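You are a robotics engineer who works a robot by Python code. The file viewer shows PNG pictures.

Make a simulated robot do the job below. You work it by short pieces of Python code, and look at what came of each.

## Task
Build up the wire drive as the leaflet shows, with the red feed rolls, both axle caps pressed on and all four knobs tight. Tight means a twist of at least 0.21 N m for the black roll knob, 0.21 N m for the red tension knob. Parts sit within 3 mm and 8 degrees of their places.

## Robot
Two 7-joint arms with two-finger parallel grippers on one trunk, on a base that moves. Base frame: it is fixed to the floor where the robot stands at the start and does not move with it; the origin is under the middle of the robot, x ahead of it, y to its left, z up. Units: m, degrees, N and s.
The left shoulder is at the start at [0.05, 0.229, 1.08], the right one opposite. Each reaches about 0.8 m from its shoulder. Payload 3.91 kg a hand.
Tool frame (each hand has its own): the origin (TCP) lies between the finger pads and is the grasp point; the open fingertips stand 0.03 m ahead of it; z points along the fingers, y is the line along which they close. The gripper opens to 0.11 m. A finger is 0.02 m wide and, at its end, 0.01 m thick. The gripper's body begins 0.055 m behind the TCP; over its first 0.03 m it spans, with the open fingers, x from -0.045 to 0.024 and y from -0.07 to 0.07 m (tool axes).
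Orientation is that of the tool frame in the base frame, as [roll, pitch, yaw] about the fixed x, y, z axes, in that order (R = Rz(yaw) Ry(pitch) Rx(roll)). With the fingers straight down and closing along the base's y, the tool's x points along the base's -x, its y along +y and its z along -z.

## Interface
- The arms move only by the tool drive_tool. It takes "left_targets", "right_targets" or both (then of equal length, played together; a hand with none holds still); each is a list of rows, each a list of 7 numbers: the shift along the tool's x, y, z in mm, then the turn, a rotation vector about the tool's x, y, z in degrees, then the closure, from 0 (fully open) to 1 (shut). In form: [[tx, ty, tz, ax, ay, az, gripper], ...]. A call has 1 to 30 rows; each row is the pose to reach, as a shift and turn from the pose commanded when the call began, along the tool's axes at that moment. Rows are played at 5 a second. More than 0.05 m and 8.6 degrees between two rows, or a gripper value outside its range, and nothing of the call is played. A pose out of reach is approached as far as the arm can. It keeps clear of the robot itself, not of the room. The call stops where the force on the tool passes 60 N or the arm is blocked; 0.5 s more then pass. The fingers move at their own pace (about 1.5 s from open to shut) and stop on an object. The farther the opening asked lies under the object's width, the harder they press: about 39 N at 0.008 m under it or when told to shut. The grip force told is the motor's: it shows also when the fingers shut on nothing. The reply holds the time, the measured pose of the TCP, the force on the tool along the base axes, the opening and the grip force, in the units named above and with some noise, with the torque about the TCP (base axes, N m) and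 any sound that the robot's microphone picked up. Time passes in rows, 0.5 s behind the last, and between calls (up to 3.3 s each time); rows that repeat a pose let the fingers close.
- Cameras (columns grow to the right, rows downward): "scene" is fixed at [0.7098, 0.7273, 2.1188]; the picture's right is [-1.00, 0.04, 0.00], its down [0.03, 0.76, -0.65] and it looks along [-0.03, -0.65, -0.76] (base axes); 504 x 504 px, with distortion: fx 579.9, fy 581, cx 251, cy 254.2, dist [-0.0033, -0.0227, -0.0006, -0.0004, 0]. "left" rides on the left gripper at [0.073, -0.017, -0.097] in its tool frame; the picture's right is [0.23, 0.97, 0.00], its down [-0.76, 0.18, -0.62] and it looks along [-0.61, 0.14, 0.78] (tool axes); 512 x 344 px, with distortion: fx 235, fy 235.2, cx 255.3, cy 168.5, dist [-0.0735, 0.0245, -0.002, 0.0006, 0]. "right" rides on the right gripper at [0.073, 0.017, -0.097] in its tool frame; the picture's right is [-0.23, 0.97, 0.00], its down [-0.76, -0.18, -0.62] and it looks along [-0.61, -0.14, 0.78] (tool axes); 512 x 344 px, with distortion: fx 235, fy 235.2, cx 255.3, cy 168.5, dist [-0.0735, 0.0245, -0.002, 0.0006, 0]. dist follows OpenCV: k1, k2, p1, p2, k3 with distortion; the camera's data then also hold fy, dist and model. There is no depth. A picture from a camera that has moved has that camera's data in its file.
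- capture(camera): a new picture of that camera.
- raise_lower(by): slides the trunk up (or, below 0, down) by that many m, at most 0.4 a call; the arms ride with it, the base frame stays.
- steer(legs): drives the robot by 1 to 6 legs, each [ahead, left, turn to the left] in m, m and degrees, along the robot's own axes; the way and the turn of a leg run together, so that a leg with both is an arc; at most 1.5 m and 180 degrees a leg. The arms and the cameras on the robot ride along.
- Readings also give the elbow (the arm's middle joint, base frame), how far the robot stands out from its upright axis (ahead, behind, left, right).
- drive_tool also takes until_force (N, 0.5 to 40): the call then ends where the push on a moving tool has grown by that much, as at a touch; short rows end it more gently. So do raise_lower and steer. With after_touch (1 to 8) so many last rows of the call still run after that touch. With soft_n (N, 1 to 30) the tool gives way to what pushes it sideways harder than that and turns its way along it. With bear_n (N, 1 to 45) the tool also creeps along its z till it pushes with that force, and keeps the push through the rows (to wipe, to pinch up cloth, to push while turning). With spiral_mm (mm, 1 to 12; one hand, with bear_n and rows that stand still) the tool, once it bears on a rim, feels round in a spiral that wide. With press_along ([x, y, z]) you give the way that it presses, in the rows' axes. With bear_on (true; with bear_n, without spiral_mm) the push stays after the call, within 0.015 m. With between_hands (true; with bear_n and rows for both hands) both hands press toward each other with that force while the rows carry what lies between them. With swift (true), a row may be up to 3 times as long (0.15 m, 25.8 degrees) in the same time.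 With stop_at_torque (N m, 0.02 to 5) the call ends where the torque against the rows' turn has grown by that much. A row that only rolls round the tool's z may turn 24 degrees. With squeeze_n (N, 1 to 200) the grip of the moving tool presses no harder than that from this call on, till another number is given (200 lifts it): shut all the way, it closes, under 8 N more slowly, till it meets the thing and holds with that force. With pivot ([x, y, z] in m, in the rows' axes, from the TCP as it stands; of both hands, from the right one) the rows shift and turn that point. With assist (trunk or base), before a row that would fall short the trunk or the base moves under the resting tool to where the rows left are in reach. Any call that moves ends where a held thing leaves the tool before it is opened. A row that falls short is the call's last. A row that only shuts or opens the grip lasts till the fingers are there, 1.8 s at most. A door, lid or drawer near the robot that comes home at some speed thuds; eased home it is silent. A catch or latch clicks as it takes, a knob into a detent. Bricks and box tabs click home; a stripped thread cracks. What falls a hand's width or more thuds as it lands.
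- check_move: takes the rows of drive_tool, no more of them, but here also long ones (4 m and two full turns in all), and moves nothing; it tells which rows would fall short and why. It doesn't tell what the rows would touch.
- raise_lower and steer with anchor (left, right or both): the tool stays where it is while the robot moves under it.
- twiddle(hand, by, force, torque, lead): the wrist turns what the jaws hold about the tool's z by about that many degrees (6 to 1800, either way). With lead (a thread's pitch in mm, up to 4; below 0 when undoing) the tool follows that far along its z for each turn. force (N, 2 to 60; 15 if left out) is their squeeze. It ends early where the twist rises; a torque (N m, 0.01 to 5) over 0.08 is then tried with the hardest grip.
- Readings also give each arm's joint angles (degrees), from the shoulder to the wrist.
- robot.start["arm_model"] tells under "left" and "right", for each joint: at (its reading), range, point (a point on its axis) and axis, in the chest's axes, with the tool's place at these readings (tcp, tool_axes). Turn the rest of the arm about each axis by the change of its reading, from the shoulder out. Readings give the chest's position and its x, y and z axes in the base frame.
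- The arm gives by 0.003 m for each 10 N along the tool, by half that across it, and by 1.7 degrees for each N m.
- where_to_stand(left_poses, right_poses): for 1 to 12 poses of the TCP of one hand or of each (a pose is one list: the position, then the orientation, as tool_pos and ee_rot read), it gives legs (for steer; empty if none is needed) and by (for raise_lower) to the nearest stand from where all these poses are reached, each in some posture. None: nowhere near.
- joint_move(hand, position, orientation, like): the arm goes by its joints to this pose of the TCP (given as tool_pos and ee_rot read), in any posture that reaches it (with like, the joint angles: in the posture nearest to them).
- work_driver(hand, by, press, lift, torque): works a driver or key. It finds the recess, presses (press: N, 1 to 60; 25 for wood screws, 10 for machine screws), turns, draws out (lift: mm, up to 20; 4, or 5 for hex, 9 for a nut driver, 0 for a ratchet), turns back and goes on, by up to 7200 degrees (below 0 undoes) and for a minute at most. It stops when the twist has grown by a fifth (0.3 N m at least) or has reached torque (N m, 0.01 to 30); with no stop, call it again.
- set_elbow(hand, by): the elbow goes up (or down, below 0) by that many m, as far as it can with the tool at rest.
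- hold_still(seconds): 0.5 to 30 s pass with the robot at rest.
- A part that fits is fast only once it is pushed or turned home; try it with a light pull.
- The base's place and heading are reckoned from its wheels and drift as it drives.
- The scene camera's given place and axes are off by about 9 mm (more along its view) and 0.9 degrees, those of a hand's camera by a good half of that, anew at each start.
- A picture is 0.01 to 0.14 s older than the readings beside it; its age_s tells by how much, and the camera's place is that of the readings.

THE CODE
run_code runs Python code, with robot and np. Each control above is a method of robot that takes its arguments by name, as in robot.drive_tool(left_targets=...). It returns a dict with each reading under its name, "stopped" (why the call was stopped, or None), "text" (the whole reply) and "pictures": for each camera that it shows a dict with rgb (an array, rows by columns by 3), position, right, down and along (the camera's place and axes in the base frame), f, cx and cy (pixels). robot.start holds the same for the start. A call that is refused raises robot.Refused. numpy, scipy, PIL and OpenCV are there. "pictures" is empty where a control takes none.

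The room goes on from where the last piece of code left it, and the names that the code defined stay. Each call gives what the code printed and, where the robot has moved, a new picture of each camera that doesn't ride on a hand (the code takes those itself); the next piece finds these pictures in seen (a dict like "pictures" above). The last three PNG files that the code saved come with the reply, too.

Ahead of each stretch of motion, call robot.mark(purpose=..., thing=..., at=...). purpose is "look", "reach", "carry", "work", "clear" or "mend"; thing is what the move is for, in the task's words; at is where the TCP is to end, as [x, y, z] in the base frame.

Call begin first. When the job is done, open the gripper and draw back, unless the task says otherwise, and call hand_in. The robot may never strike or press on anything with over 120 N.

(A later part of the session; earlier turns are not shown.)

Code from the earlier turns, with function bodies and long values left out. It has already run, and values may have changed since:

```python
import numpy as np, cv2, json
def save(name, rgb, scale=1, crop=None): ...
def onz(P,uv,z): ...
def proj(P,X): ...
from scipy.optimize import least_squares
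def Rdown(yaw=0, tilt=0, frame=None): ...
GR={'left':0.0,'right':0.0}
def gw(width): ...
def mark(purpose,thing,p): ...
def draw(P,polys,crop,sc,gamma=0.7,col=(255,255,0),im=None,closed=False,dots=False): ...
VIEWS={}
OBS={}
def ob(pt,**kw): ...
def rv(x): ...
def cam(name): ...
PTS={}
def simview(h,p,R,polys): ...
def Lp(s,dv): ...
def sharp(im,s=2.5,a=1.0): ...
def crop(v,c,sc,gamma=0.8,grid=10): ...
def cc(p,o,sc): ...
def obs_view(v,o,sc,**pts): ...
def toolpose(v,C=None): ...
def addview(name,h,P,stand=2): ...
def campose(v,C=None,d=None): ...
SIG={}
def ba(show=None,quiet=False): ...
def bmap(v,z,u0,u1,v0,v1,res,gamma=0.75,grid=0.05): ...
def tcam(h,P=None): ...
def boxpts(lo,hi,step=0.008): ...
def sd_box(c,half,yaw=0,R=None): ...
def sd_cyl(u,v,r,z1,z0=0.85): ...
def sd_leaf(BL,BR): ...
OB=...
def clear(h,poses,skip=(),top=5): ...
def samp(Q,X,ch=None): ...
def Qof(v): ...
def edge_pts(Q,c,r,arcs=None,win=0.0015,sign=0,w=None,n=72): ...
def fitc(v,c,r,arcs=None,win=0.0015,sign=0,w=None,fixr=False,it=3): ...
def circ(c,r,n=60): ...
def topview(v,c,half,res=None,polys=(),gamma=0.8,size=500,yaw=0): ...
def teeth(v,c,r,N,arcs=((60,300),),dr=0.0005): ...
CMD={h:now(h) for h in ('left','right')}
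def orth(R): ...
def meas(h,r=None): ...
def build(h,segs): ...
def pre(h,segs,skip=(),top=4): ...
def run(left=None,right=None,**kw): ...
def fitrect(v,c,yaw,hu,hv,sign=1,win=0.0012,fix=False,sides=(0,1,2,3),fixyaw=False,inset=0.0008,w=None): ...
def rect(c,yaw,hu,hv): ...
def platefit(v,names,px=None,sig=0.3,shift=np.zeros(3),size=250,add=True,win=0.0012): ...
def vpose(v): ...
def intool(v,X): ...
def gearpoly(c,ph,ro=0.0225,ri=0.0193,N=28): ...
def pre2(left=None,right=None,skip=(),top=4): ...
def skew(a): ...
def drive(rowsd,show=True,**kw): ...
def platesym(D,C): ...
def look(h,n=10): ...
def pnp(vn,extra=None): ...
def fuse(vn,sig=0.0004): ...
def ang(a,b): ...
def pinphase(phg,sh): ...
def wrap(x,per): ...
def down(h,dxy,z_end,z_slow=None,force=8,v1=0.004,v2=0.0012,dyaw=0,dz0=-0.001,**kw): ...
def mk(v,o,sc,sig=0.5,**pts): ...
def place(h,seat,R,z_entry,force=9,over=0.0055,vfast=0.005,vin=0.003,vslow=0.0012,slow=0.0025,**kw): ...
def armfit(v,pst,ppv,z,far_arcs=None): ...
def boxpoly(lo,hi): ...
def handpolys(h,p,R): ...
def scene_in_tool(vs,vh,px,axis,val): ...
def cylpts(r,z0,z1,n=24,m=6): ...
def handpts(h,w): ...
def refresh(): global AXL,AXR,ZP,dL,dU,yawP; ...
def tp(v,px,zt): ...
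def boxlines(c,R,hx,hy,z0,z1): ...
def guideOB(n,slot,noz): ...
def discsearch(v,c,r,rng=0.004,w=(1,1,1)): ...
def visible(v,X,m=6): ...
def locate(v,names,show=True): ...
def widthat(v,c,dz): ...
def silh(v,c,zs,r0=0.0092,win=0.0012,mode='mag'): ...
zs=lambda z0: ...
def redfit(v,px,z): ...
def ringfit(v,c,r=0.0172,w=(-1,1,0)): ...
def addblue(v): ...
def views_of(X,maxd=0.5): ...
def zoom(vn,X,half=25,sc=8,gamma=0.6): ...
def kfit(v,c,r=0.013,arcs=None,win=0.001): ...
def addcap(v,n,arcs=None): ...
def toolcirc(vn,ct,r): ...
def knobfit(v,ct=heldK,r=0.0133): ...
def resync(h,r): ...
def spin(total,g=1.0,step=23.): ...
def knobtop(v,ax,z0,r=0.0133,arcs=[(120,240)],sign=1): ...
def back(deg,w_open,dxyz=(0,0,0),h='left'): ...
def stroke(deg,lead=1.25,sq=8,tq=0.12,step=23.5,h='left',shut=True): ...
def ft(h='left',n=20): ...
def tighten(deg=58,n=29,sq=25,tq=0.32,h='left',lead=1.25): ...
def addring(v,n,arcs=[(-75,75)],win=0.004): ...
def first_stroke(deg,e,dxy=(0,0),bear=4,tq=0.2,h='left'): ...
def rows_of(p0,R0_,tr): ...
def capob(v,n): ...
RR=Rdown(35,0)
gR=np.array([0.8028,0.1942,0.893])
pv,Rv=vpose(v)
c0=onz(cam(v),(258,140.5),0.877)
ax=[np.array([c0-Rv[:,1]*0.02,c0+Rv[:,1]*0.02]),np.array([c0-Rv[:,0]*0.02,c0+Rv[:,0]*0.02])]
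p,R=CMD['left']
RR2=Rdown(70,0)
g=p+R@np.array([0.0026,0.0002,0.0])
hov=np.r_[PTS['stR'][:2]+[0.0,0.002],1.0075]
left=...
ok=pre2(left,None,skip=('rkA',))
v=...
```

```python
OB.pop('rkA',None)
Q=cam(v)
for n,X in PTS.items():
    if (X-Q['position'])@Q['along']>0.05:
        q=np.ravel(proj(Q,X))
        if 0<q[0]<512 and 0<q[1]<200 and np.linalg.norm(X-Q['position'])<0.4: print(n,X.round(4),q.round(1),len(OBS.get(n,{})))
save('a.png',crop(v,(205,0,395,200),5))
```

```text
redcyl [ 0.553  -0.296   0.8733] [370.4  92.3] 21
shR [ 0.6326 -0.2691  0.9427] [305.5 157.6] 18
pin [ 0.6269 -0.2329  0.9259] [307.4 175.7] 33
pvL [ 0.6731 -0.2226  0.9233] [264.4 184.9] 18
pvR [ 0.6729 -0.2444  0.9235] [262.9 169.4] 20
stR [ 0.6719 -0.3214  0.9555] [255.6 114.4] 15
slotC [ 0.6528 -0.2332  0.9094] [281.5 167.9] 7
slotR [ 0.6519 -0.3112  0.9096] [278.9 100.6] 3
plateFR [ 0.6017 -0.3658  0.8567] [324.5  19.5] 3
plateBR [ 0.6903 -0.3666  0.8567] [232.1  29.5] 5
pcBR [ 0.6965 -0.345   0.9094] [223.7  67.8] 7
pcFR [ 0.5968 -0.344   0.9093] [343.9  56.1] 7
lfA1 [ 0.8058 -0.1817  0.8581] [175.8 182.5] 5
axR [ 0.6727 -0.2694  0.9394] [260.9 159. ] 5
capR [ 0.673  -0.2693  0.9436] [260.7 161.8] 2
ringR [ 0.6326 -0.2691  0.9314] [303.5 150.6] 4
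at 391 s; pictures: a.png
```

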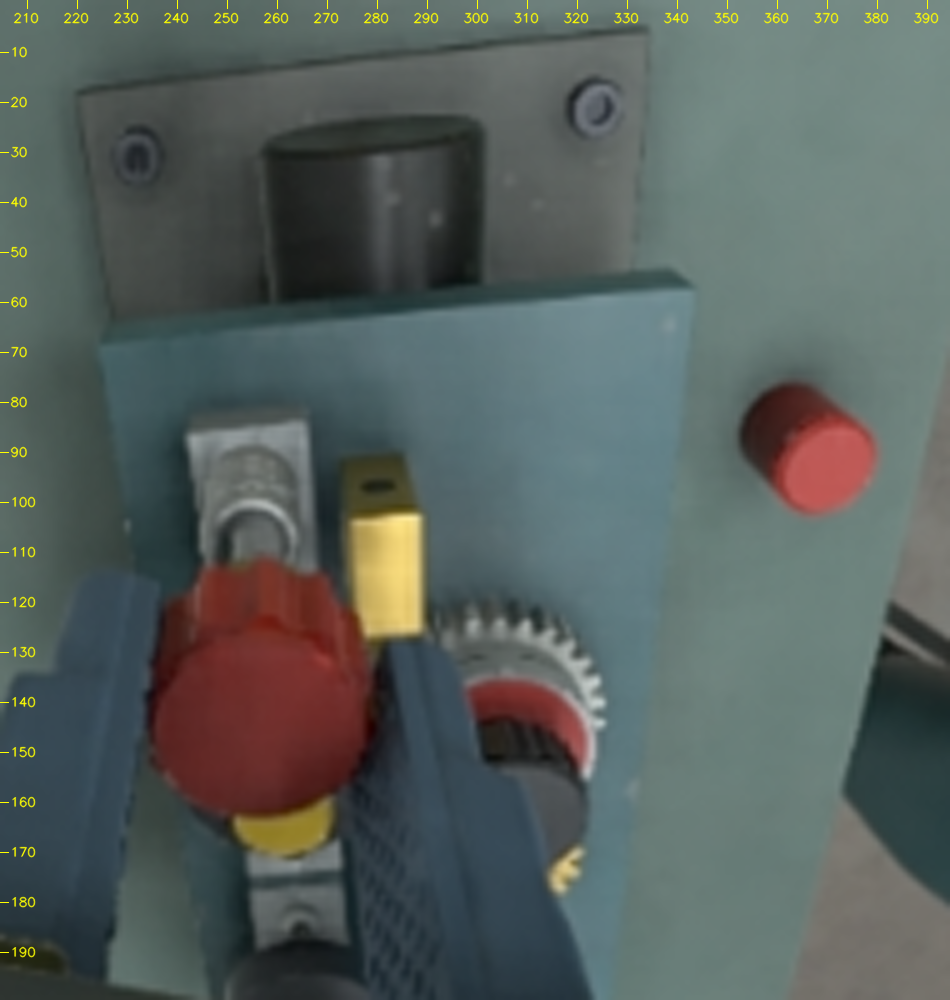

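```python
for n,q,s in (('plateFR',(323.7,21.2),0.4),('plateBR',(232.3,31.0),0.4),('pcBR',(224.8,68.3),0.7),('pcFR',(343.6,57.3),0.6),('pvL',(264.5,185.7),0.6)):
    ob(n,**{v:q}); SIG[(n,v)]=s
im=locate(v,['redcyl']); i1=addring(v,'ringR',arcs=[(-20,70)],win=0.002); pnp(v)
for n in OBS:
    if v in OBS[n]: print(n,(np.ravel(proj(cam(v),PTS[n]))-OBS[n][v]).round(2))
def rkfit(v,ct,r=0.0138):
    pv,Rv=vpose(v); c0=pv+Rv@ct
    c2,r2,e2=fitc(v,c0,r,win=0.0015,w=(-1,1,0),arcs=[(130,230)],fixr=True); return c2
for vn,ct in (('L63',(0.0026,0.0004,0.0163)),(v,(0,0.0002,0.0163))):
    print(vn,(intool(vn,rkfit(vn,np.array(ct)))*1e3).round(2))
hr=np.array([0,0.0002,0.0163]); a=PTS['stR']
save('a.png',draw(cam(v),[toolcirc(v,hr,0.0135),toolcirc(v,hr+[0,0,0.018],0.0146),circ(np.r_[a[:2],0.940],0.004),circ(np.r_[a[:2],0.940],0.0076),circ(np.r_[a[:2],0.9194],0.0076)],(225,75,295,170),10,gamma=0.6))
print(vpose(v)[0],a)
```

```text
redcyl [0.5 0.8] r 10.27 e 0.04;
pnp L64 [ 0.1 -0.8  0.6] [-0.19  0.1  -0.01] res 1.1 pose [ 0.6722 -0.3184  1.0081] cmd [ 0.6719 -0.3189  1.0075]
   ringR [-0.4  0.3] 0.01
pnp L64 [ 0.3 -0.9  0.4] [-0.17  0.16 -0.03] res 1.1 pose [ 0.6724 -0.3185  1.0079] cmd [ 0.6719 -0.3189  1.0075]
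redcyl [0.14 0.18]
pvL [ 0.14 -0.08]
plateFR [ 0.45 -0.23]
plateBR [-0.03 -0.03]
pcBR [-0.72  0.8 ]
pcFR [-0.04  0.12]
ringR [-0.19 -0.12]
L63 [ 3.04  0.31 16.3 ]
L64 [-0.07 -0.38 16.3 ]
[ 0.67241238 -0.31849197  1.00788578] [ 0.67193556 -0.32135335  0.95546795]
at 391 s; pictures: a.png
```

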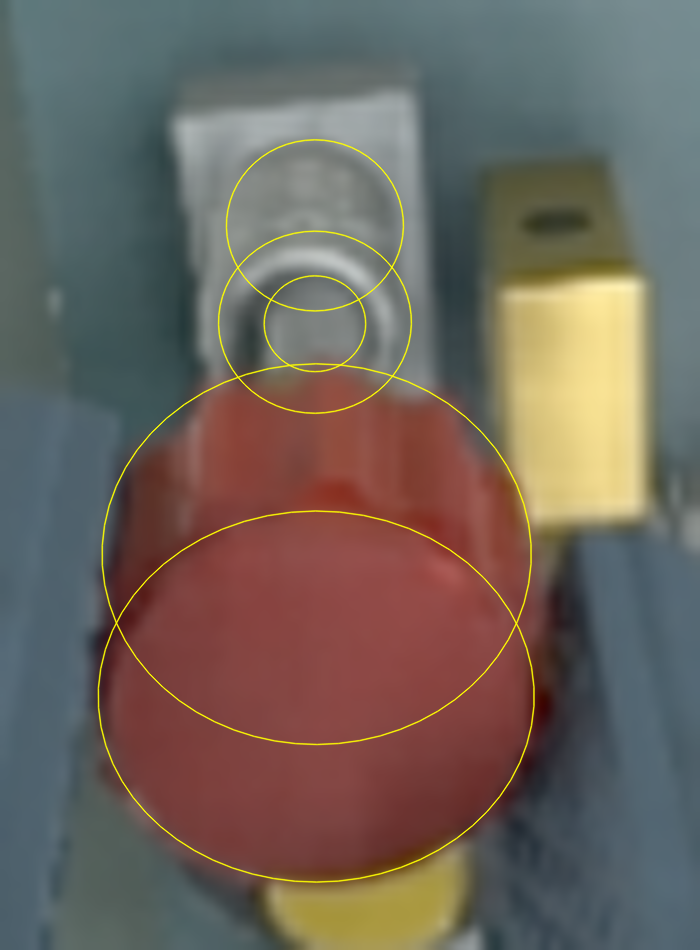

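```python
fuse(v,0.0003)
hr=np.array([-0.0004,0.0002,0.0163])
seat=np.r_[PTS['stR'][:2]+[-0.0002,-0.0002],0.9675]-RR2@hr
print(CMD['left'][0],seat)
mark('carry','red tension knob',seat+[0,0,0.006])
r=run([dict(wps=[(np.r_[seat[:2],1.0035],RR2,None)],vmax=0.0025,ease=False),dict(wps=[(seat+[0,0,0.000],None,None)],vmax=0.0018,ease=False)],until_force=5)
v=look('left'); save('a.png',crop(v,(205,0,405,200),5))
```

```text
[ 0.67230553 -0.31857696  1.00768793] [ 0.67178669 -0.32199763  0.9838    ]
t 393.4 rows 14 stopped: stopped in row 8 (left hand): the force on the tool changed by as much as was asked; the commanded pose now lies on the row's line, as far along as the tool got
   left [ 0.6728 -0.3209  1.    ] ypr 69.87 0.17 0.14 err [ 1.   0.5 -0. ] [ 0.23  0.1  -0.17] F [-0.7  1.1  1.4] T [ 0.08  0.05 -0.01] w 0.0286 ff 22.0 q [ 82  -6 -84  72  81 -94 158]
view L65
at 393 s; pictures: scene, a.png
```

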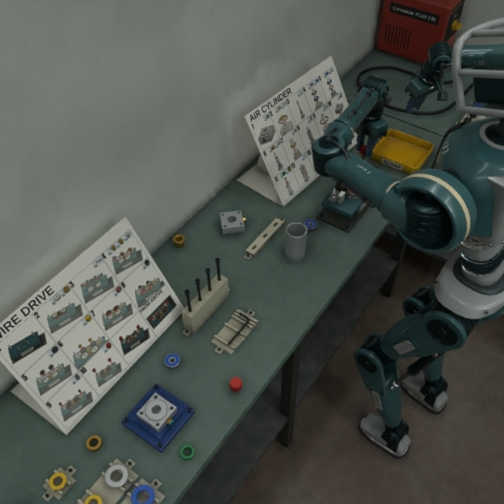

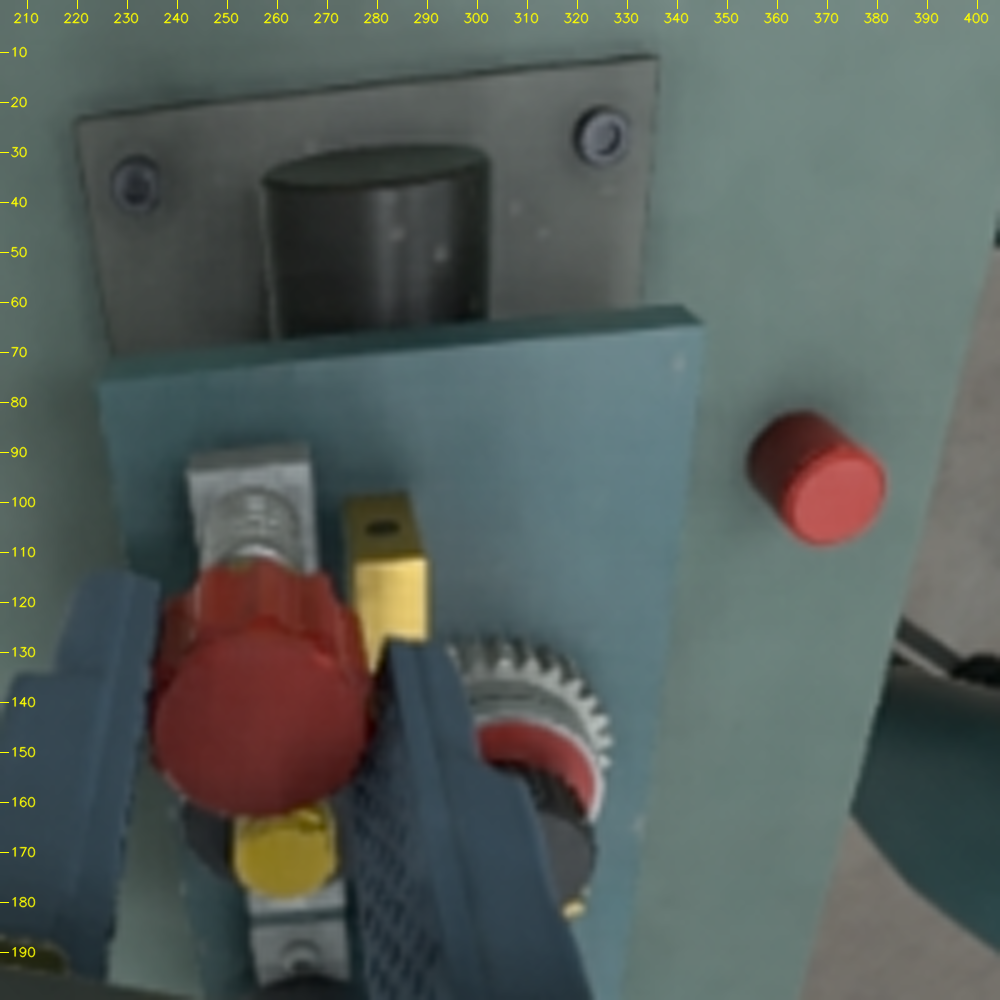

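```python
def track(v0,v,names,half=7):
    """carry landmark observations over by warped patch matching"""
    for n in names:
        X=PTS[n]; s=np.linspace(-0.006,0.006,25); G=np.stack(np.meshgrid(s,s),-1); P0=np.concatenate([G+X[:2],np.full(G.shape[:2]+(1,),X[2])],-1)
        X0=onz(cam(v0),OBS[n][v0],X[2]); A=samp(Qof(v0),P0+(X0-X)).sum(-1); A=(A-A.mean())/A.std()
        def f(d):
            B=samp(Qof(v),P0+np.r_[d/1000,0]).sum(-1); return ((B-B.mean())/B.std()-A).ravel()
        best=min(((np.sum(f(np.array([a,b],float))**2),a,b) for a in range(-4,5) for b in range(-4,5)))
        s_=least_squares(f,np.array(best[1:],float),diff_step=None,x_scale=1.0,jac=lambda d:np.stack([(f(d+e)-f(d-e))/0.2 for e in (np.array([0.1,0]),np.array([0,0.1]))],1))
        ob(n,**{v:proj(cam(v),X+np.r_[s_.x/1000,0])}); SIG[(n,v)]=SIG.get((n,v0),0.5); print('  ',n,s_.x.round(2),'ncc %.2f'%(1-np.mean(s_.fun**2)/2),end=';')
    print()
track('L64',v,['plateFR','plateBR','pcBR','pcFR','pvL'])
im=locate(v,['redcyl']); i1=addring(v,'ringR',arcs=[(-20,70)],win=0.002)
c,r_,e=fitc(v,PTS['capR'],0.009,w=(-1,-1,2),win=0.0015,arcs=[(80,280)],fixr=True); print('cap',(c-PTS['capR'])*1e3); pnp(v)
pv,Rv=vpose(v); c=rkfit(v,hr); print(pv,intool(v,c)*1e3,(pv+Rv@hr-PTS['stR'])*1e3,(pv+Rv@(hr+[0,0,0.0275])-PTS['stR'])*1e3)
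save('a.png',np.hstack([crop(x,(232,85,282,165),10,gamma=0.6) for x in ('L64',v)]))
```

```text
plateFR [0.88 1.41] ncc 0.96;   plateBR [0.35 1.62] ncc 0.83;   pcBR [-0.61  0.32] ncc 0.97;   pcFR [0.45 0.77] ncc 0.99;   pvL [0.25 1.13] ncc 0.99;
   redcyl [0.9 0.6] r 10.29 e 0.06;
pnp L65 [-0.  -0.9  0.8] [-0.22  0.14 -0.05] res 1.4 pose [ 0.6723 -0.3226  1.0006] cmd [ 0.6719 -0.3219  0.9998]
   ringR [-0.9  0.4] 0.04
cap [-0.03671083  0.38055022  0.        ]
pnp L65 [ 0.4 -1.   0.5] [-0.22  0.29 -0.09] res 2.0 pose [ 0.6727 -0.3227  1.0003] cmd [ 0.6719 -0.3219  0.9998]
[ 0.67274381 -0.32269517  1.00030098] [-1.00207823e-01  6.49139675e-03  1.63000776e+01] [ 0.66063498 -0.92301064 28.53294193] [ 0.49555614 -0.96624022  1.03347138]
at 393 s; pictures: a.png
```

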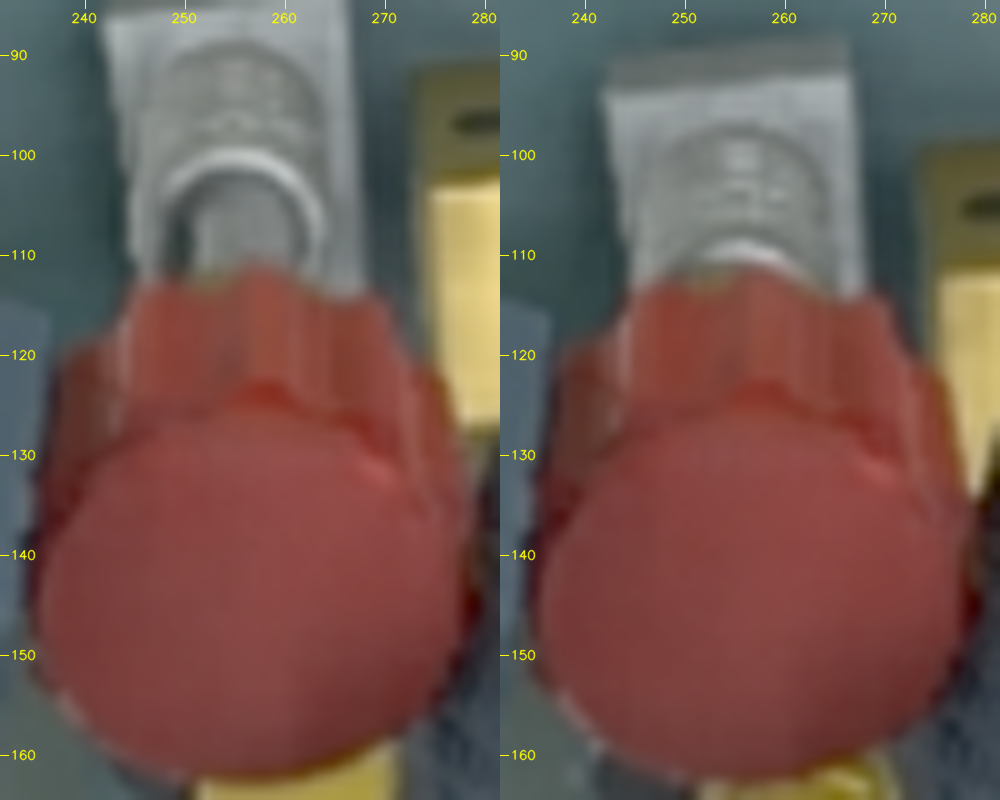

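```python
fuse(v,0.0003)
r=down('left',np.array([-0.0006,0.0012]),z_end=0.9835,z_slow=1.1,force=6,v2=0.0016,dz0=-0.0002)
v0=v; v=look('left'); track(v0,v,['plateFR','plateBR','pcBR','pcFR']); im=locate(v,['redcyl'])
pv,Rv=vpose(v); c=rkfit(v,hr); print(pv,intool(v,c)*1e3,(pv+Rv@hr-PTS['stR'])*1e3,(pv+Rv@(hr+[0,0,0.0275])-PTS['stR'])*1e3)
save('a.png',crop(v,(205,0,405,200),5))
```

```text
t 394.9 rows 12 stopped: stopped in row 5 (left hand): the force on the tool changed by as much as was asked; the commanded pose now lies on the row's line, as far along as the tool got
   left [ 0.6722 -0.3206  0.9983] ypr 69.82 0.09 -0.04 err [ 0.2  0.3 -0. ] [ 0.08 -0.03 -0.18] F [-0.6  0.2 -1. ] T [0.   0.03 0.  ] w 0.0286 ff 22.5 q [ 82  -6 -84  73  80 -94 158]
view L66
   plateFR [0.71 1.05] ncc 0.97;   plateBR [0.15 1.38] ncc 0.89;   pcBR [-0.83 -0.06] ncc 0.98;   pcFR [0.29 0.38] ncc 0.99;
   redcyl [0.6 0.2] r 10.25 e 0.04;
pnp L66 [ 0.2 -0.7  1.1] [-0.19  0.11 -0.08] res 1.5 pose [ 0.6722 -0.3218  0.9994] cmd [ 0.6719 -0.3213  0.9983]
[ 0.67218794 -0.32181704  0.99940247] [-0.09897119  0.06604471 16.30072191] [ 0.16882246 -0.05728472 27.63366999] [ 0.11166133 -0.12146819  0.1338043 ]
at 395 s; pictures: scene, a.png
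```

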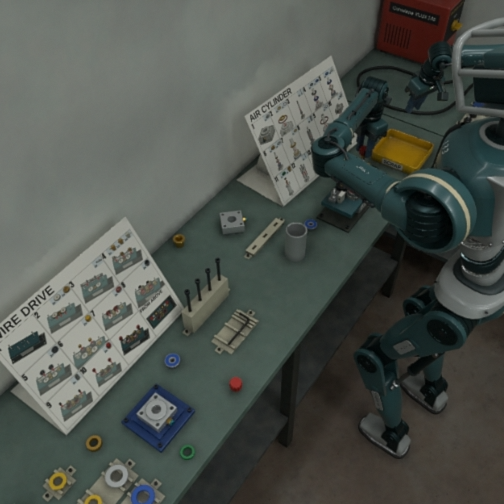

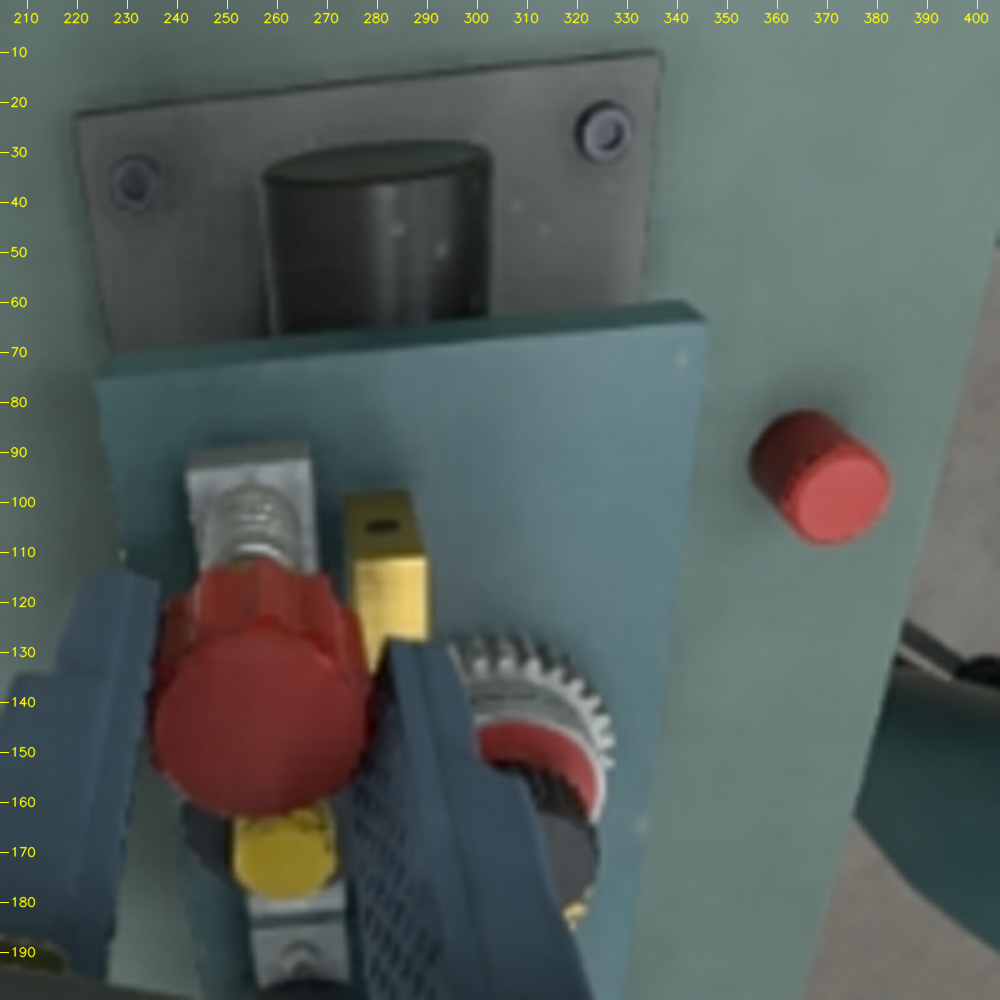

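```python
fuse(v,0.0003); p,R=CMD['left']
for z in (0.999,0.983):
    print(clear('left',[(np.r_[PTS['stR'][:2],z],Rdown(y,0),gw(0.038)) for y in range(70,-290,-15)]))
print(np.linalg.norm((CMD['right'][0]-p)[:2]))
mark('work','red tension knob',p+[0,0,-0.001])
r=first_stroke(320,np.array([-0.0003,0.0001]),bear=5,tq=0.2)
v0=v; v=look('left'); save('a.png',crop(v,(100,0,420,220),3))
```

```text
stR 20.2f, kR 27.4f, capR 28.2f, spR 30.3f, gO 32.6f
stR 15.0f, capR 15.5f, gO 16.6f, spR 16.6f, axR 20.7f
0.23424733624456248
t 398.7 stopped: None
  > left joints allow a turn about the tool's z of: [10.0, -340.0]
   left [ 0.6714 -0.3192  0.9919] ypr 109.98 0.21 0.02 F [-1.5  4.6  4. ] T [0.04 0.06 0.06] w 0.0286 ff 21.3 q [  84   -5  -88   72   83  -91 -162]
view L67
at 399 s; pictures: scene, a.png
```

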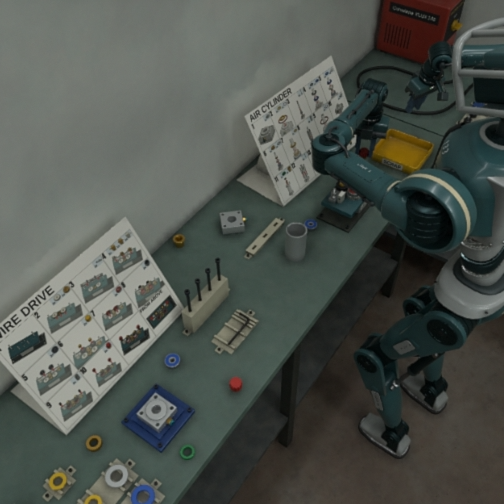

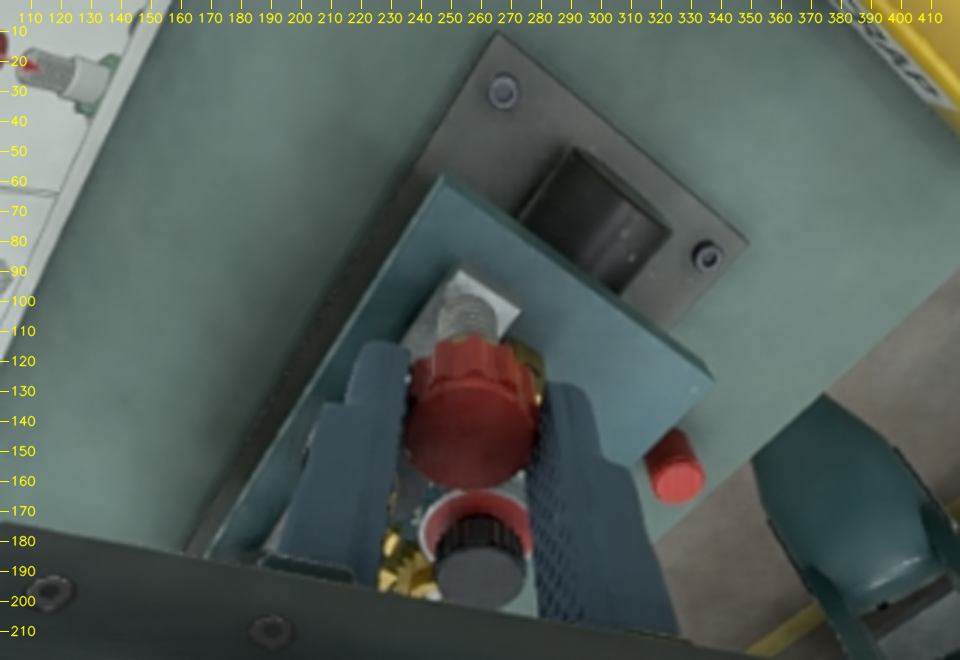

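```python
PTS['knobR']=np.r_[PTS['shR'][:2],0.9511]; PTS['knobL']=np.r_[PTS['shL'][:2],0.9511]
def addknob(v,n,arcs=[(100,260)]):
    c,rk,e=fitc(v,PTS[n],0.0133,arcs=arcs,win=0.003,fixr=True); print('  ',n,((c-PTS[n])*1e3).round(1)[:2],round(e,2)); ob(n,**{v:proj(cam(v),c)}); SIG[(n,v)]=0.5
    return topview(v,c,0.018,polys=[circ(c,rk)],size=200,gamma=0.5)
track(v0,v,['plateFR','plateBR']); i1=addring(v,'ringR',win=0.003,arcs=[(-60,60)]); im=locate(v,['redcyl']); save('b.png',np.hstack([i1,im]))
pv,Rv=vpose(v); c=rkfit(v,hr); print(pv,intool(v,c)*1e3,(pv+Rv@hr-PTS['stR'])*1e3,(pv+Rv@(hr+[0,0,0.0285])-PTS['stR'])*1e3)
save('a.png',draw(cam(v),[toolcirc(v,hr,0.0135),toolcirc(v,hr+[0,0,0.018],0.0146),circ(np.r_[a[:2],0.940],0.0076),circ(np.r_[a[:2],0.9194],0.0076)],(225,75,295,170),10,gamma=0.6))
```

```text
plateFR [-0.07  2.91] ncc 0.84;   plateBR [ 3.09 -2.34] ncc 0.23;
   ringR [-0.2  2.2] 0.06
   redcyl [0.8 2.6] r 10.15 e 0.06;
pnp L67 [-0.  -1.5 -0.5] [-0.14  0.15  0.2 ] res 15.9 pose [ 0.6714 -0.3207  0.9914] cmd [ 0.6714 -0.3192  0.9919]
[ 0.67137965 -0.32072197  0.99143577] [-9.31125727e-02 -8.12400983e-03  1.62985640e+01] [-0.9489357   0.95229366 19.6695781 ] [-1.06666844  0.97755663 -8.83016753]
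at 399 s; pictures: b.png, a.png
```

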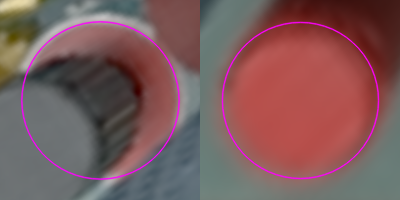

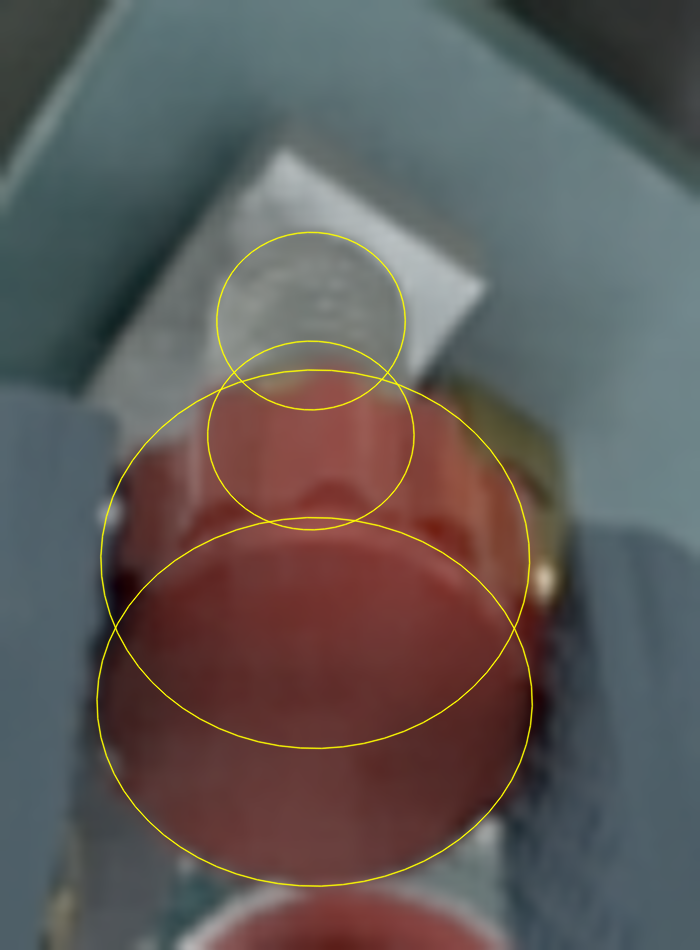

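```python
ob('plateBR',**{v:(267.7,30.3)}); ob('plateFR',**{v:(335.3,85.3)}); VIEWS[v]['d']=np.zeros(6); pnp(v)
pv,Rv=vpose(v); print((pv+Rv@hr-PTS['stR'])*1e3)
def rktop(v,ax,z0,r=0.0138):
    z=z0
    for i in range(3):
        c,r_,e=fitc(v,np.r_[ax[:2],z],r,arcs=[(130,230)],fixr=True,w=(-1,1,0),win=0.0015); cp=cam(v)['position']; d=c-cp
        t=((ax[:2]-cp[:2])@d[:2])/(d[:2]@d[:2]); X=cp+d*t; z=X[2]
    return X.round(4),((X-ax)*1e3)[:2].round(2),round(e,2)
print(rktop(v,PTS['stR'],0.975))
fuse(v,0.0003); p,R=CMD['left']; GR['left']=1.0
# the hand is bent 0.7 mm toward +v and 1 mm up by the load
CMD['left']=(p+[0.0002,-0.0007,-0.001],R); p,R=CMD['left']
print(p, PTS['stR'])
```

```text
pnp L67 [ 0.6 -2.3  0.6] [-0.1   0.08  0.17] res 1.7 pose [ 0.672  -0.3215  0.9925] cmd [ 0.6714 -0.3192  0.9919]
[-0.32336006  0.20018111 20.74475677]
(array([ 0.6719, -0.3214,  0.9762]), array([-0.02, -0.01]), 0.11)
[ 0.67217444 -0.32213621  0.99143612] [ 0.67193556 -0.32135335  0.95546795]
at 399 s; pictures: none, as the robot has not moved
```

```python
mark('work','red tension knob',np.r_[PTS['stR'][:2],0.990])
r=back(318,0.038,np.r_[PTS['stR'][:2]-p[:2],0.0005])
v0=v; v=look('left'); track('L66',v,['plateFR','plateBR','pcBR','pcFR']); im=locate(v,['redcyl']); print(rktop(v,PTS['stR'],0.976))
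save('a.png',crop(v,(205,0,405,200),5))
```

```text
t 403.0 rows 16 stopped: None
   left [ 0.6721 -0.3201  0.9904] ypr 68.13 -0.13 0.18 err [ 0.3  1.4 -1.7] [-0.13  0.07  0.05] F [ 0.1 -0.2  0.1] T [0.04 0.   0.01] w 0.0377 ff 0.0 q [  71   -8  -72   72   65 -103  153]
view L68
   plateFR [0.86 2.5 ] ncc 0.98;   plateBR [0.59 2.59] ncc 0.76;   pcBR [-0.75  1.61] ncc 0.87;   pcFR [0.38 1.8 ] ncc 0.99;
   redcyl [0.7 2.1] r 10.32 e 0.05;
pnp L68 [-0.1 -1.8  0.4] [-0.27  0.13 -0.03] res 1.5 pose [ 0.672  -0.3224  0.9912] cmd [ 0.672  -0.3212  0.9912]
(array([ 0.672 , -0.3214,  0.9776]), array([ 0.08, -0.01]), 0.07)
at 403 s; pictures: scene, a.png
```

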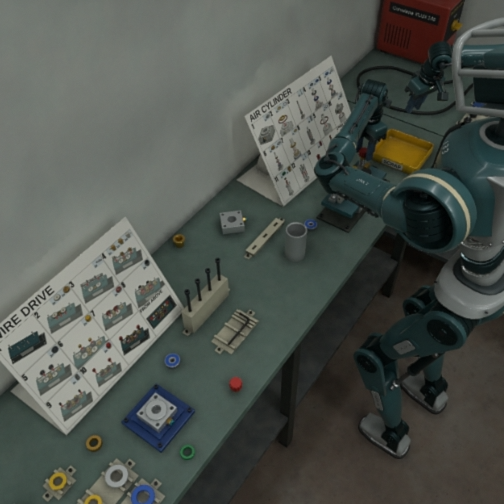

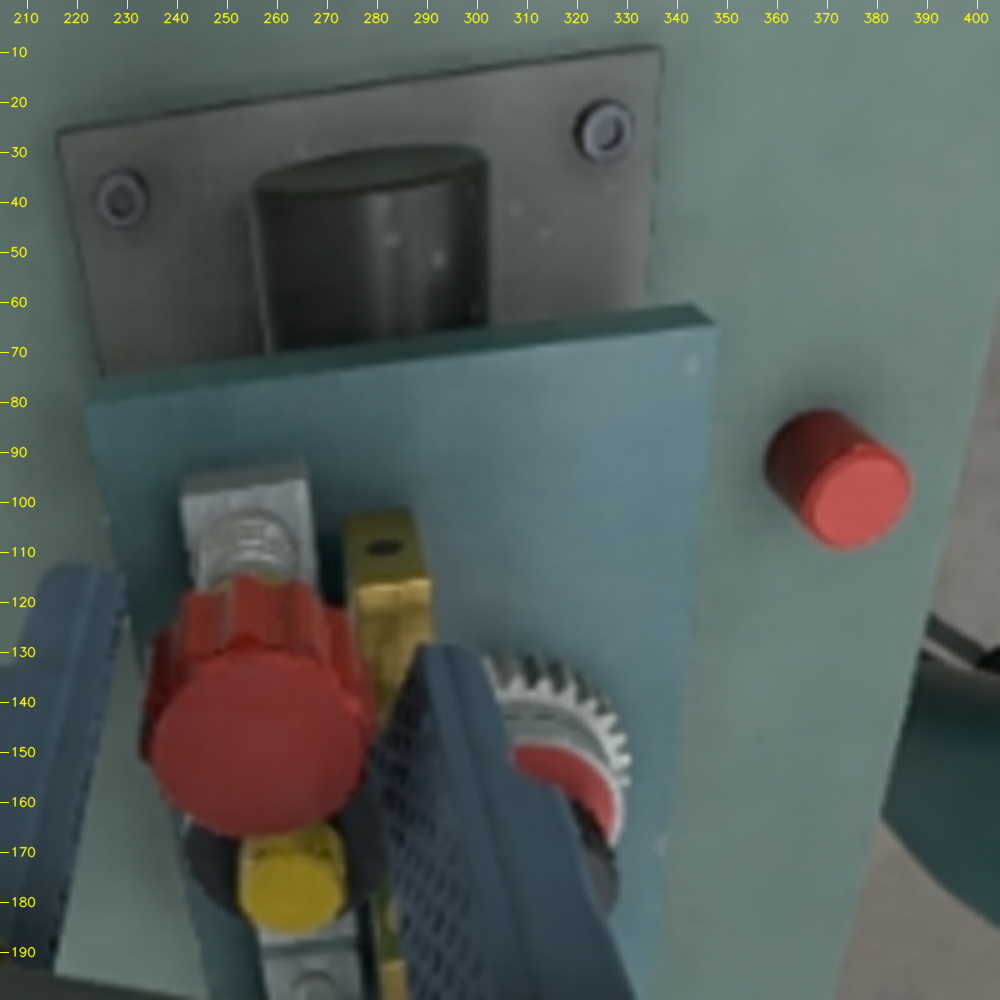

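```python
fuse(v,0.0003); p,R=CMD['left']
d=R.T@np.r_[(PTS['stR'][:2]-p[:2]),0]*1000; print(d)
rows=[[d[0],d[1],0,0,0,0,gw(0.034)],[d[0],d[1],0,0,0,0,1.0]]+[[d[0],d[1],0,0,0,w[5],1.0] for w in spin(315)]
r=robot.drive_tool(left_targets=rows,bear_n=4,stop_at_torque=0.2,squeeze_n=18); resync('left',r); GR['left']=1.0
v=look('left'); track('L67',v,['plateFR','plateBR']); i1=addring(v,'ringR',win=0.003,arcs=[(-60,60)]); im=locate(v,['redcyl']); print(rktop(v,PTS['stR'],0.975))
save('a.png',crop(v,(100,0,420,220),3))
```

```text
[-6.61761426e-01  3.00850446e-01  2.75521385e-04]
t 407.6 stopped: None
  > left joints allow a turn about the tool's z of: [10.0, -340.0]
   left [ 0.6713 -0.3196  0.9885] ypr 113.01 0.15 -0.02 F [-0.5 -0.9  5. ] T [ 0.04 -0.04  0.03] w 0.029 ff 17.8 q [  81   -5  -86   73   80  -92 -159]
view L69
   plateFR [-0.09  2.55] ncc 0.97;   plateBR [-1.12  2.19] ncc 0.79;
   ringR [-0.7  2.2] 0.12
   redcyl [0.2 2.5] r 10.20 e 0.05;
pnp L69 [ 0.9 -2.2  0.3] [-0.11  0.08  0.09] res 1.2 pose [ 0.6722 -0.3217  0.9888] cmd [ 0.6713 -0.3196  0.9885]
(array([ 0.6719, -0.3214,  0.9753]), array([-0.04, -0.03]), 0.12)
at 408 s; pictures: scene, a.png
```

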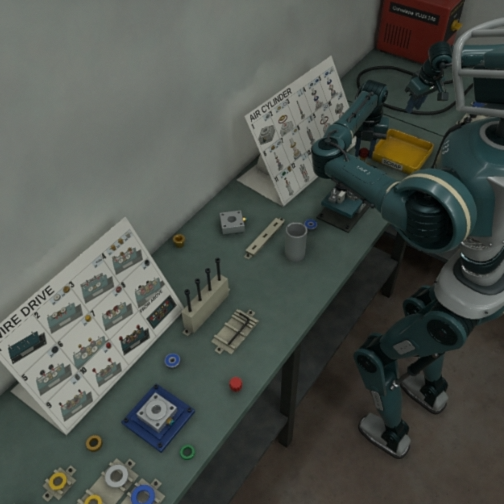

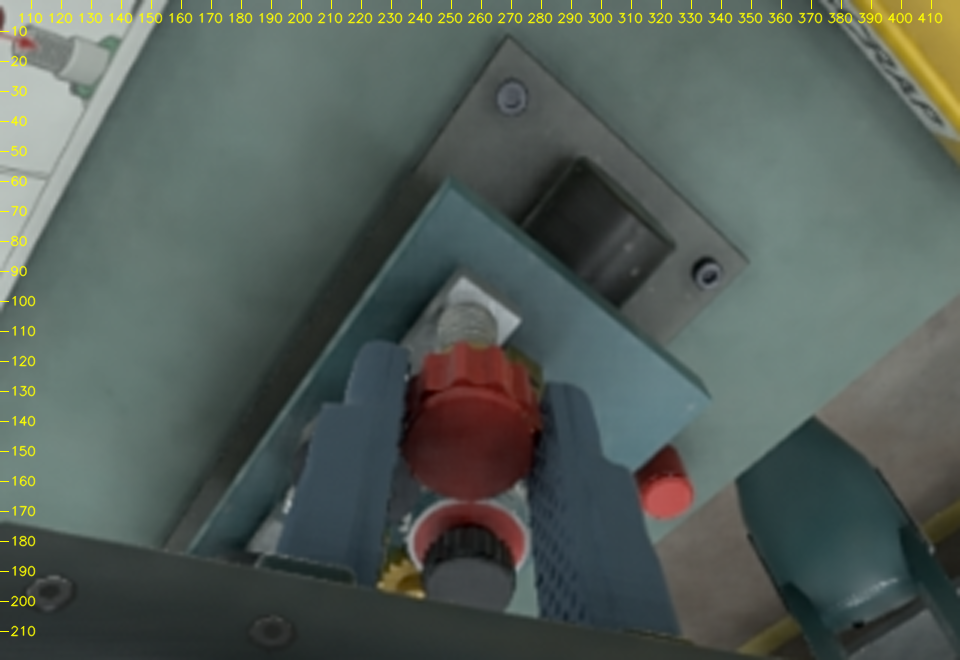

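```python
fuse(v,0.0003); p,R=CMD['left']; CMD['left']=(p+[0,0,-0.0012],R)
mark('work','red tension knob',np.r_[PTS['stR'][:2],0.985])
for i in range(4):
    r=back(315,0.038,[-0.0002,0.0003,0.003] if i==0 else [0,0,0])
    r=stroke(315,sq=15,tq=0.15)
    if r['stopped'] or r['left_torque'][2]>0.1: break
v=look('left'); save('a.png',crop(v,(100,0,420,220),3))
if not r['stopped']:
    track('L69',v,['plateFR','plateBR']); i1=addring(v,'ringR',win=0.003,arcs=[(-60,60)]); im=locate(v,['redcyl']); print(rktop(v,PTS['stR'],0.971))
```

```text
t 411.9 rows 16 stopped: None
   left [ 0.6726 -0.3182  0.9886] ypr 68.24 0.07 0.14 err [ 0.6  2.7 -1.3] [0.02 0.   0.16] F [ 0.1 -0.  -0.2] T [ 0.01 -0.01  0.  ] w 0.0383 ff 0.0 q [  71   -7  -72   73   65 -103  153]
t 416.2 stopped: None
  > left joints allow a turn about the tool's z of: [10.0, -340.0]
   left [ 0.6715 -0.3199  0.9886] ypr 113.03 0.20 0.20 F [ 0.8  0.9 -0.2] T [ 0.   -0.02  0.01] w 0.0288 ff 13.5 q [  83   -5  -88   73   82  -90 -159]
   turned 315.1
t 420.1 rows 16 stopped: None
   left [ 0.6706 -0.3184  0.9893] ypr 68.14 -0.11 0.13 err [-0.9  2.   0.1] [-0.14  0.11  0.09] F [-0.7  0.8 -0.3] T [ 0.02 -0.01 -0.02] w 0.0379 ff 0.0 q [  71   -7  -72   73   65 -103  153]
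t 424.1 stopped: None
  > left joints allow a turn about the tool's z of: [10.0, -340.0]
   left [ 0.6713 -0.3195  0.988 ] ypr 113.03 0.23 0.03 F [-1.8 -0.9  0.1] T [-0.01 -0.03  0.03] w 0.0281 ff 13.9 q [  83   -5  -88   72   83  -90 -159]
   turned 315.1
t 428.0 rows 16 stopped: None
   left [ 0.6714 -0.3176  0.9883] ypr 68.10 -0.15 0.24 err [-0.3  2.   0.9] [-0.06  0.11  0.02] F [0.7 0.1 0.6] T [ 0.01 -0.01  0.02] w 0.0382 ff 0.0 q [  71   -7  -72   73   66 -102  153]
t 431.4 stopped: stopped in row 12 (left hand): the torque grew by the amount asked; the commanded pose is now the measured one
  > left joints allow a turn about the tool's z of: [110.0, -240.0]
  > stopped in row 12 (left hand): the torque grew by the amount asked; the commanded pose is now the measured one
   left [ 0.6703 -0.3209  0.9879] ypr -149.08 0.40 0.08 F [ 0.8 -1.2 -0.1] T [ 0.01  0.02 -0.02] w 0.0286 ff 12.7 q [ 81  -5 -86  73  80 -92 -61]
   turned 217.1
view L70
at 431 s; pictures: scene, a.png
```

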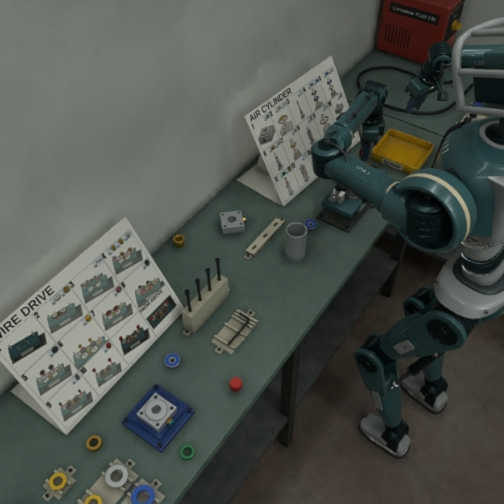

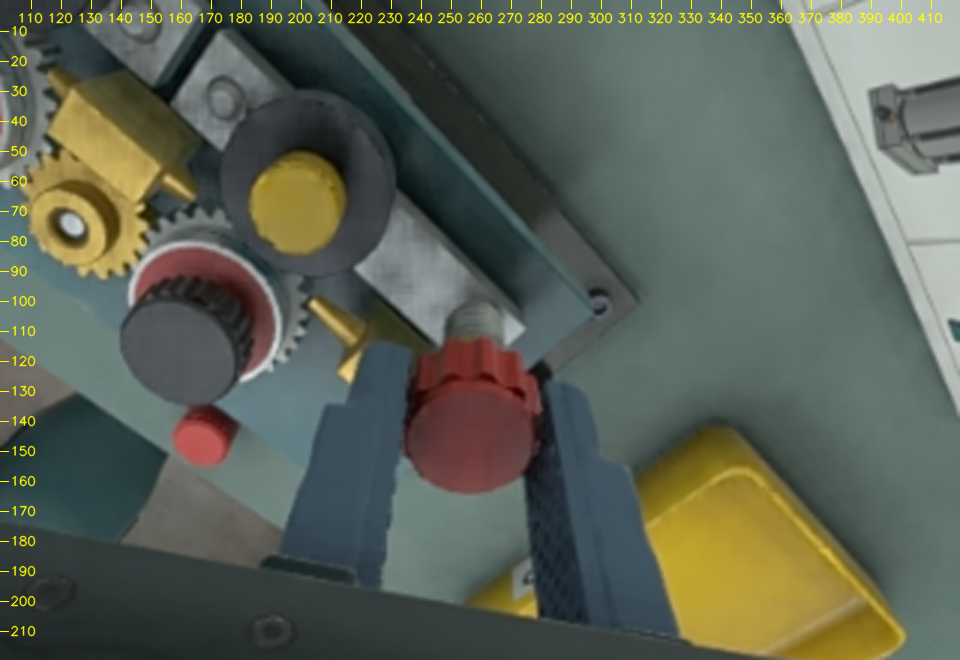

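```python
im=locate(v,['pin','pvR']); i1=capob(v,'R'); i2=addknob(v,'knobR'); ob('plateBR',**{v:(299.7,100.7)}); SIG[('plateBR',v)]=0.6; pnp(v); print(rktop(v,PTS['stR'],0.972))
save('b.png',np.hstack([im,i1,i2]))
r=tighten(deg=72,n=14,sq=200,tq=0.45)
```

```text
pin [-1.2  1.7] r 2.56 e 0.04;   pvR [-0.9  1.5] r 2.44 e 0.09;
pnp L70 [ 0.6 -1.4 -0.6] [-0.07 -0.04  0.01] res 0.3 pose [ 0.6715 -0.3213  0.9871] cmd [ 0.6715 -0.3191  0.9876]
  cap R [-0.1  0.2] 9.17 0.13
   knobR [-0.2  0.2] 0.07
pnp L70 [ 0.6 -1.5 -0.7] [-0.04  0.04 -0.07] res 0.9 pose [ 0.6715 -0.3214  0.987 ] cmd [ 0.6715 -0.3191  0.9876]
(array([ 0.6719, -0.3214,  0.9727]), array([ 0.01, -0.01]), 0.06)
t 435.6 stopped: None
  > left joints allow a turn about the tool's z of: [40.0, -310.0]
   left [ 0.6704 -0.3187  0.9876] ypr 139.81 0.36 0.09 F [-1.8  4.4  0.5] T [0.2  0.1  0.33] w 0.0276 ff 36.6 q [  82   -6  -88   72   82  -91 -132]
   turned 71.1
at 436 s; pictures: scene, b.png
```

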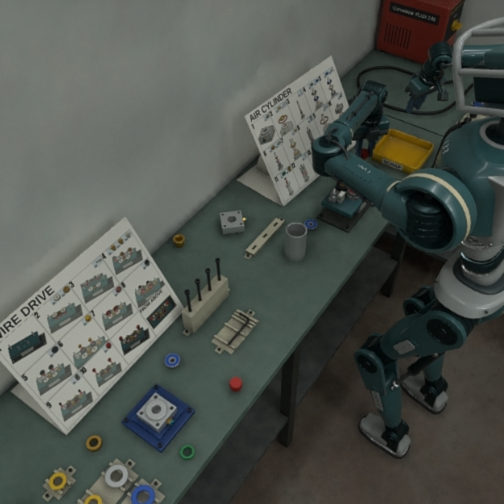

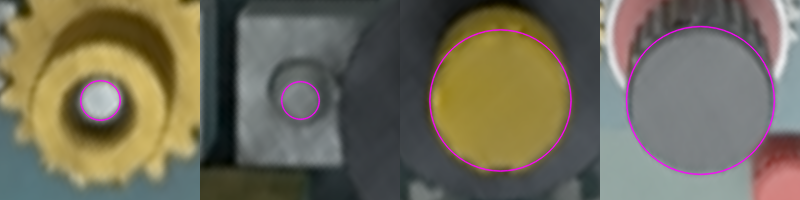

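```python
OB['rR']=sd_cyl(PTS['stR'][0],PTS['stR'][1],0.015,0.9727)
p,R=CMD['left']; CMD['left']=(p+[0,-0.002,0],R@rv([0,0,np.radians(0.55)])); p,R=CMD['left']
mark('clear','red tension knob',p+[0,0,0.035])
r=run([('grip',gw(0.038)),dict(wps=[(p+[0,0,0.035],Rdown(139.5,0),None)],n=2,ease=False)])
v=look('left'); save('a.png',crop(v,(100,0,420,220),3))
p,R=CMD['left']; RB=Rdown(-62,0)
gR2=np.array([0.5728,0.4875,0.893])
left=[dict(wps=[(p+[-0.008,0.04,0.025],Rdown(150,0),None),(np.array([0.61,0.05,1.05]),Rdown(220,0),gw(0.045)),(gR2+[0,-0.03,0.085],Rdown(292,0),gw(0.052)),(gR2+[0,0,0.035],RB,None),(gR2,None,None)],vmax=0.046,amax=8.2)]
ok=pre2(left,None,skip=('rkB','rR'))
if ok:
    mark('reach','red tension knob',gR2)
    r=run(left)
    v=look('left'); save('b.png',crop(v,(190,80,330,200),7,gamma=0.7))
```

```text
t 437.2 rows 3 stopped: None
   left [ 0.6708 -0.3218  1.0219] ypr 139.11 -0.17 0.31 err [-0.4  0.3 -0.6] [-0.31  0.03 -0.4 ] F [0.1 0.2 0.5] T [-0.    0.05  0.  ] w 0.0377 ff 0.1 q [  85   -5  -85   73   84  -94 -132]
view L71
23 rows; every row is in reach
   left 23 stR 46.0f, kR 57.3f, capR 57.5f, spR 60.2f
t 442.4 rows 23 stopped: None
   left [0.5739 0.4872 0.8934] ypr -62.19 0.16 -0.20 err [0.2 0.6 0.4] [-0.25  0.09 -0.14] F [ 1.7 -0.1  0.2] T [ 0.01  0.02 -0.06] w 0.0522 ff 0.0 q [  73  108 -105   83  100  -60  -80]
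view L72
at 442 s; pictures: scene, a.png, b.png
```

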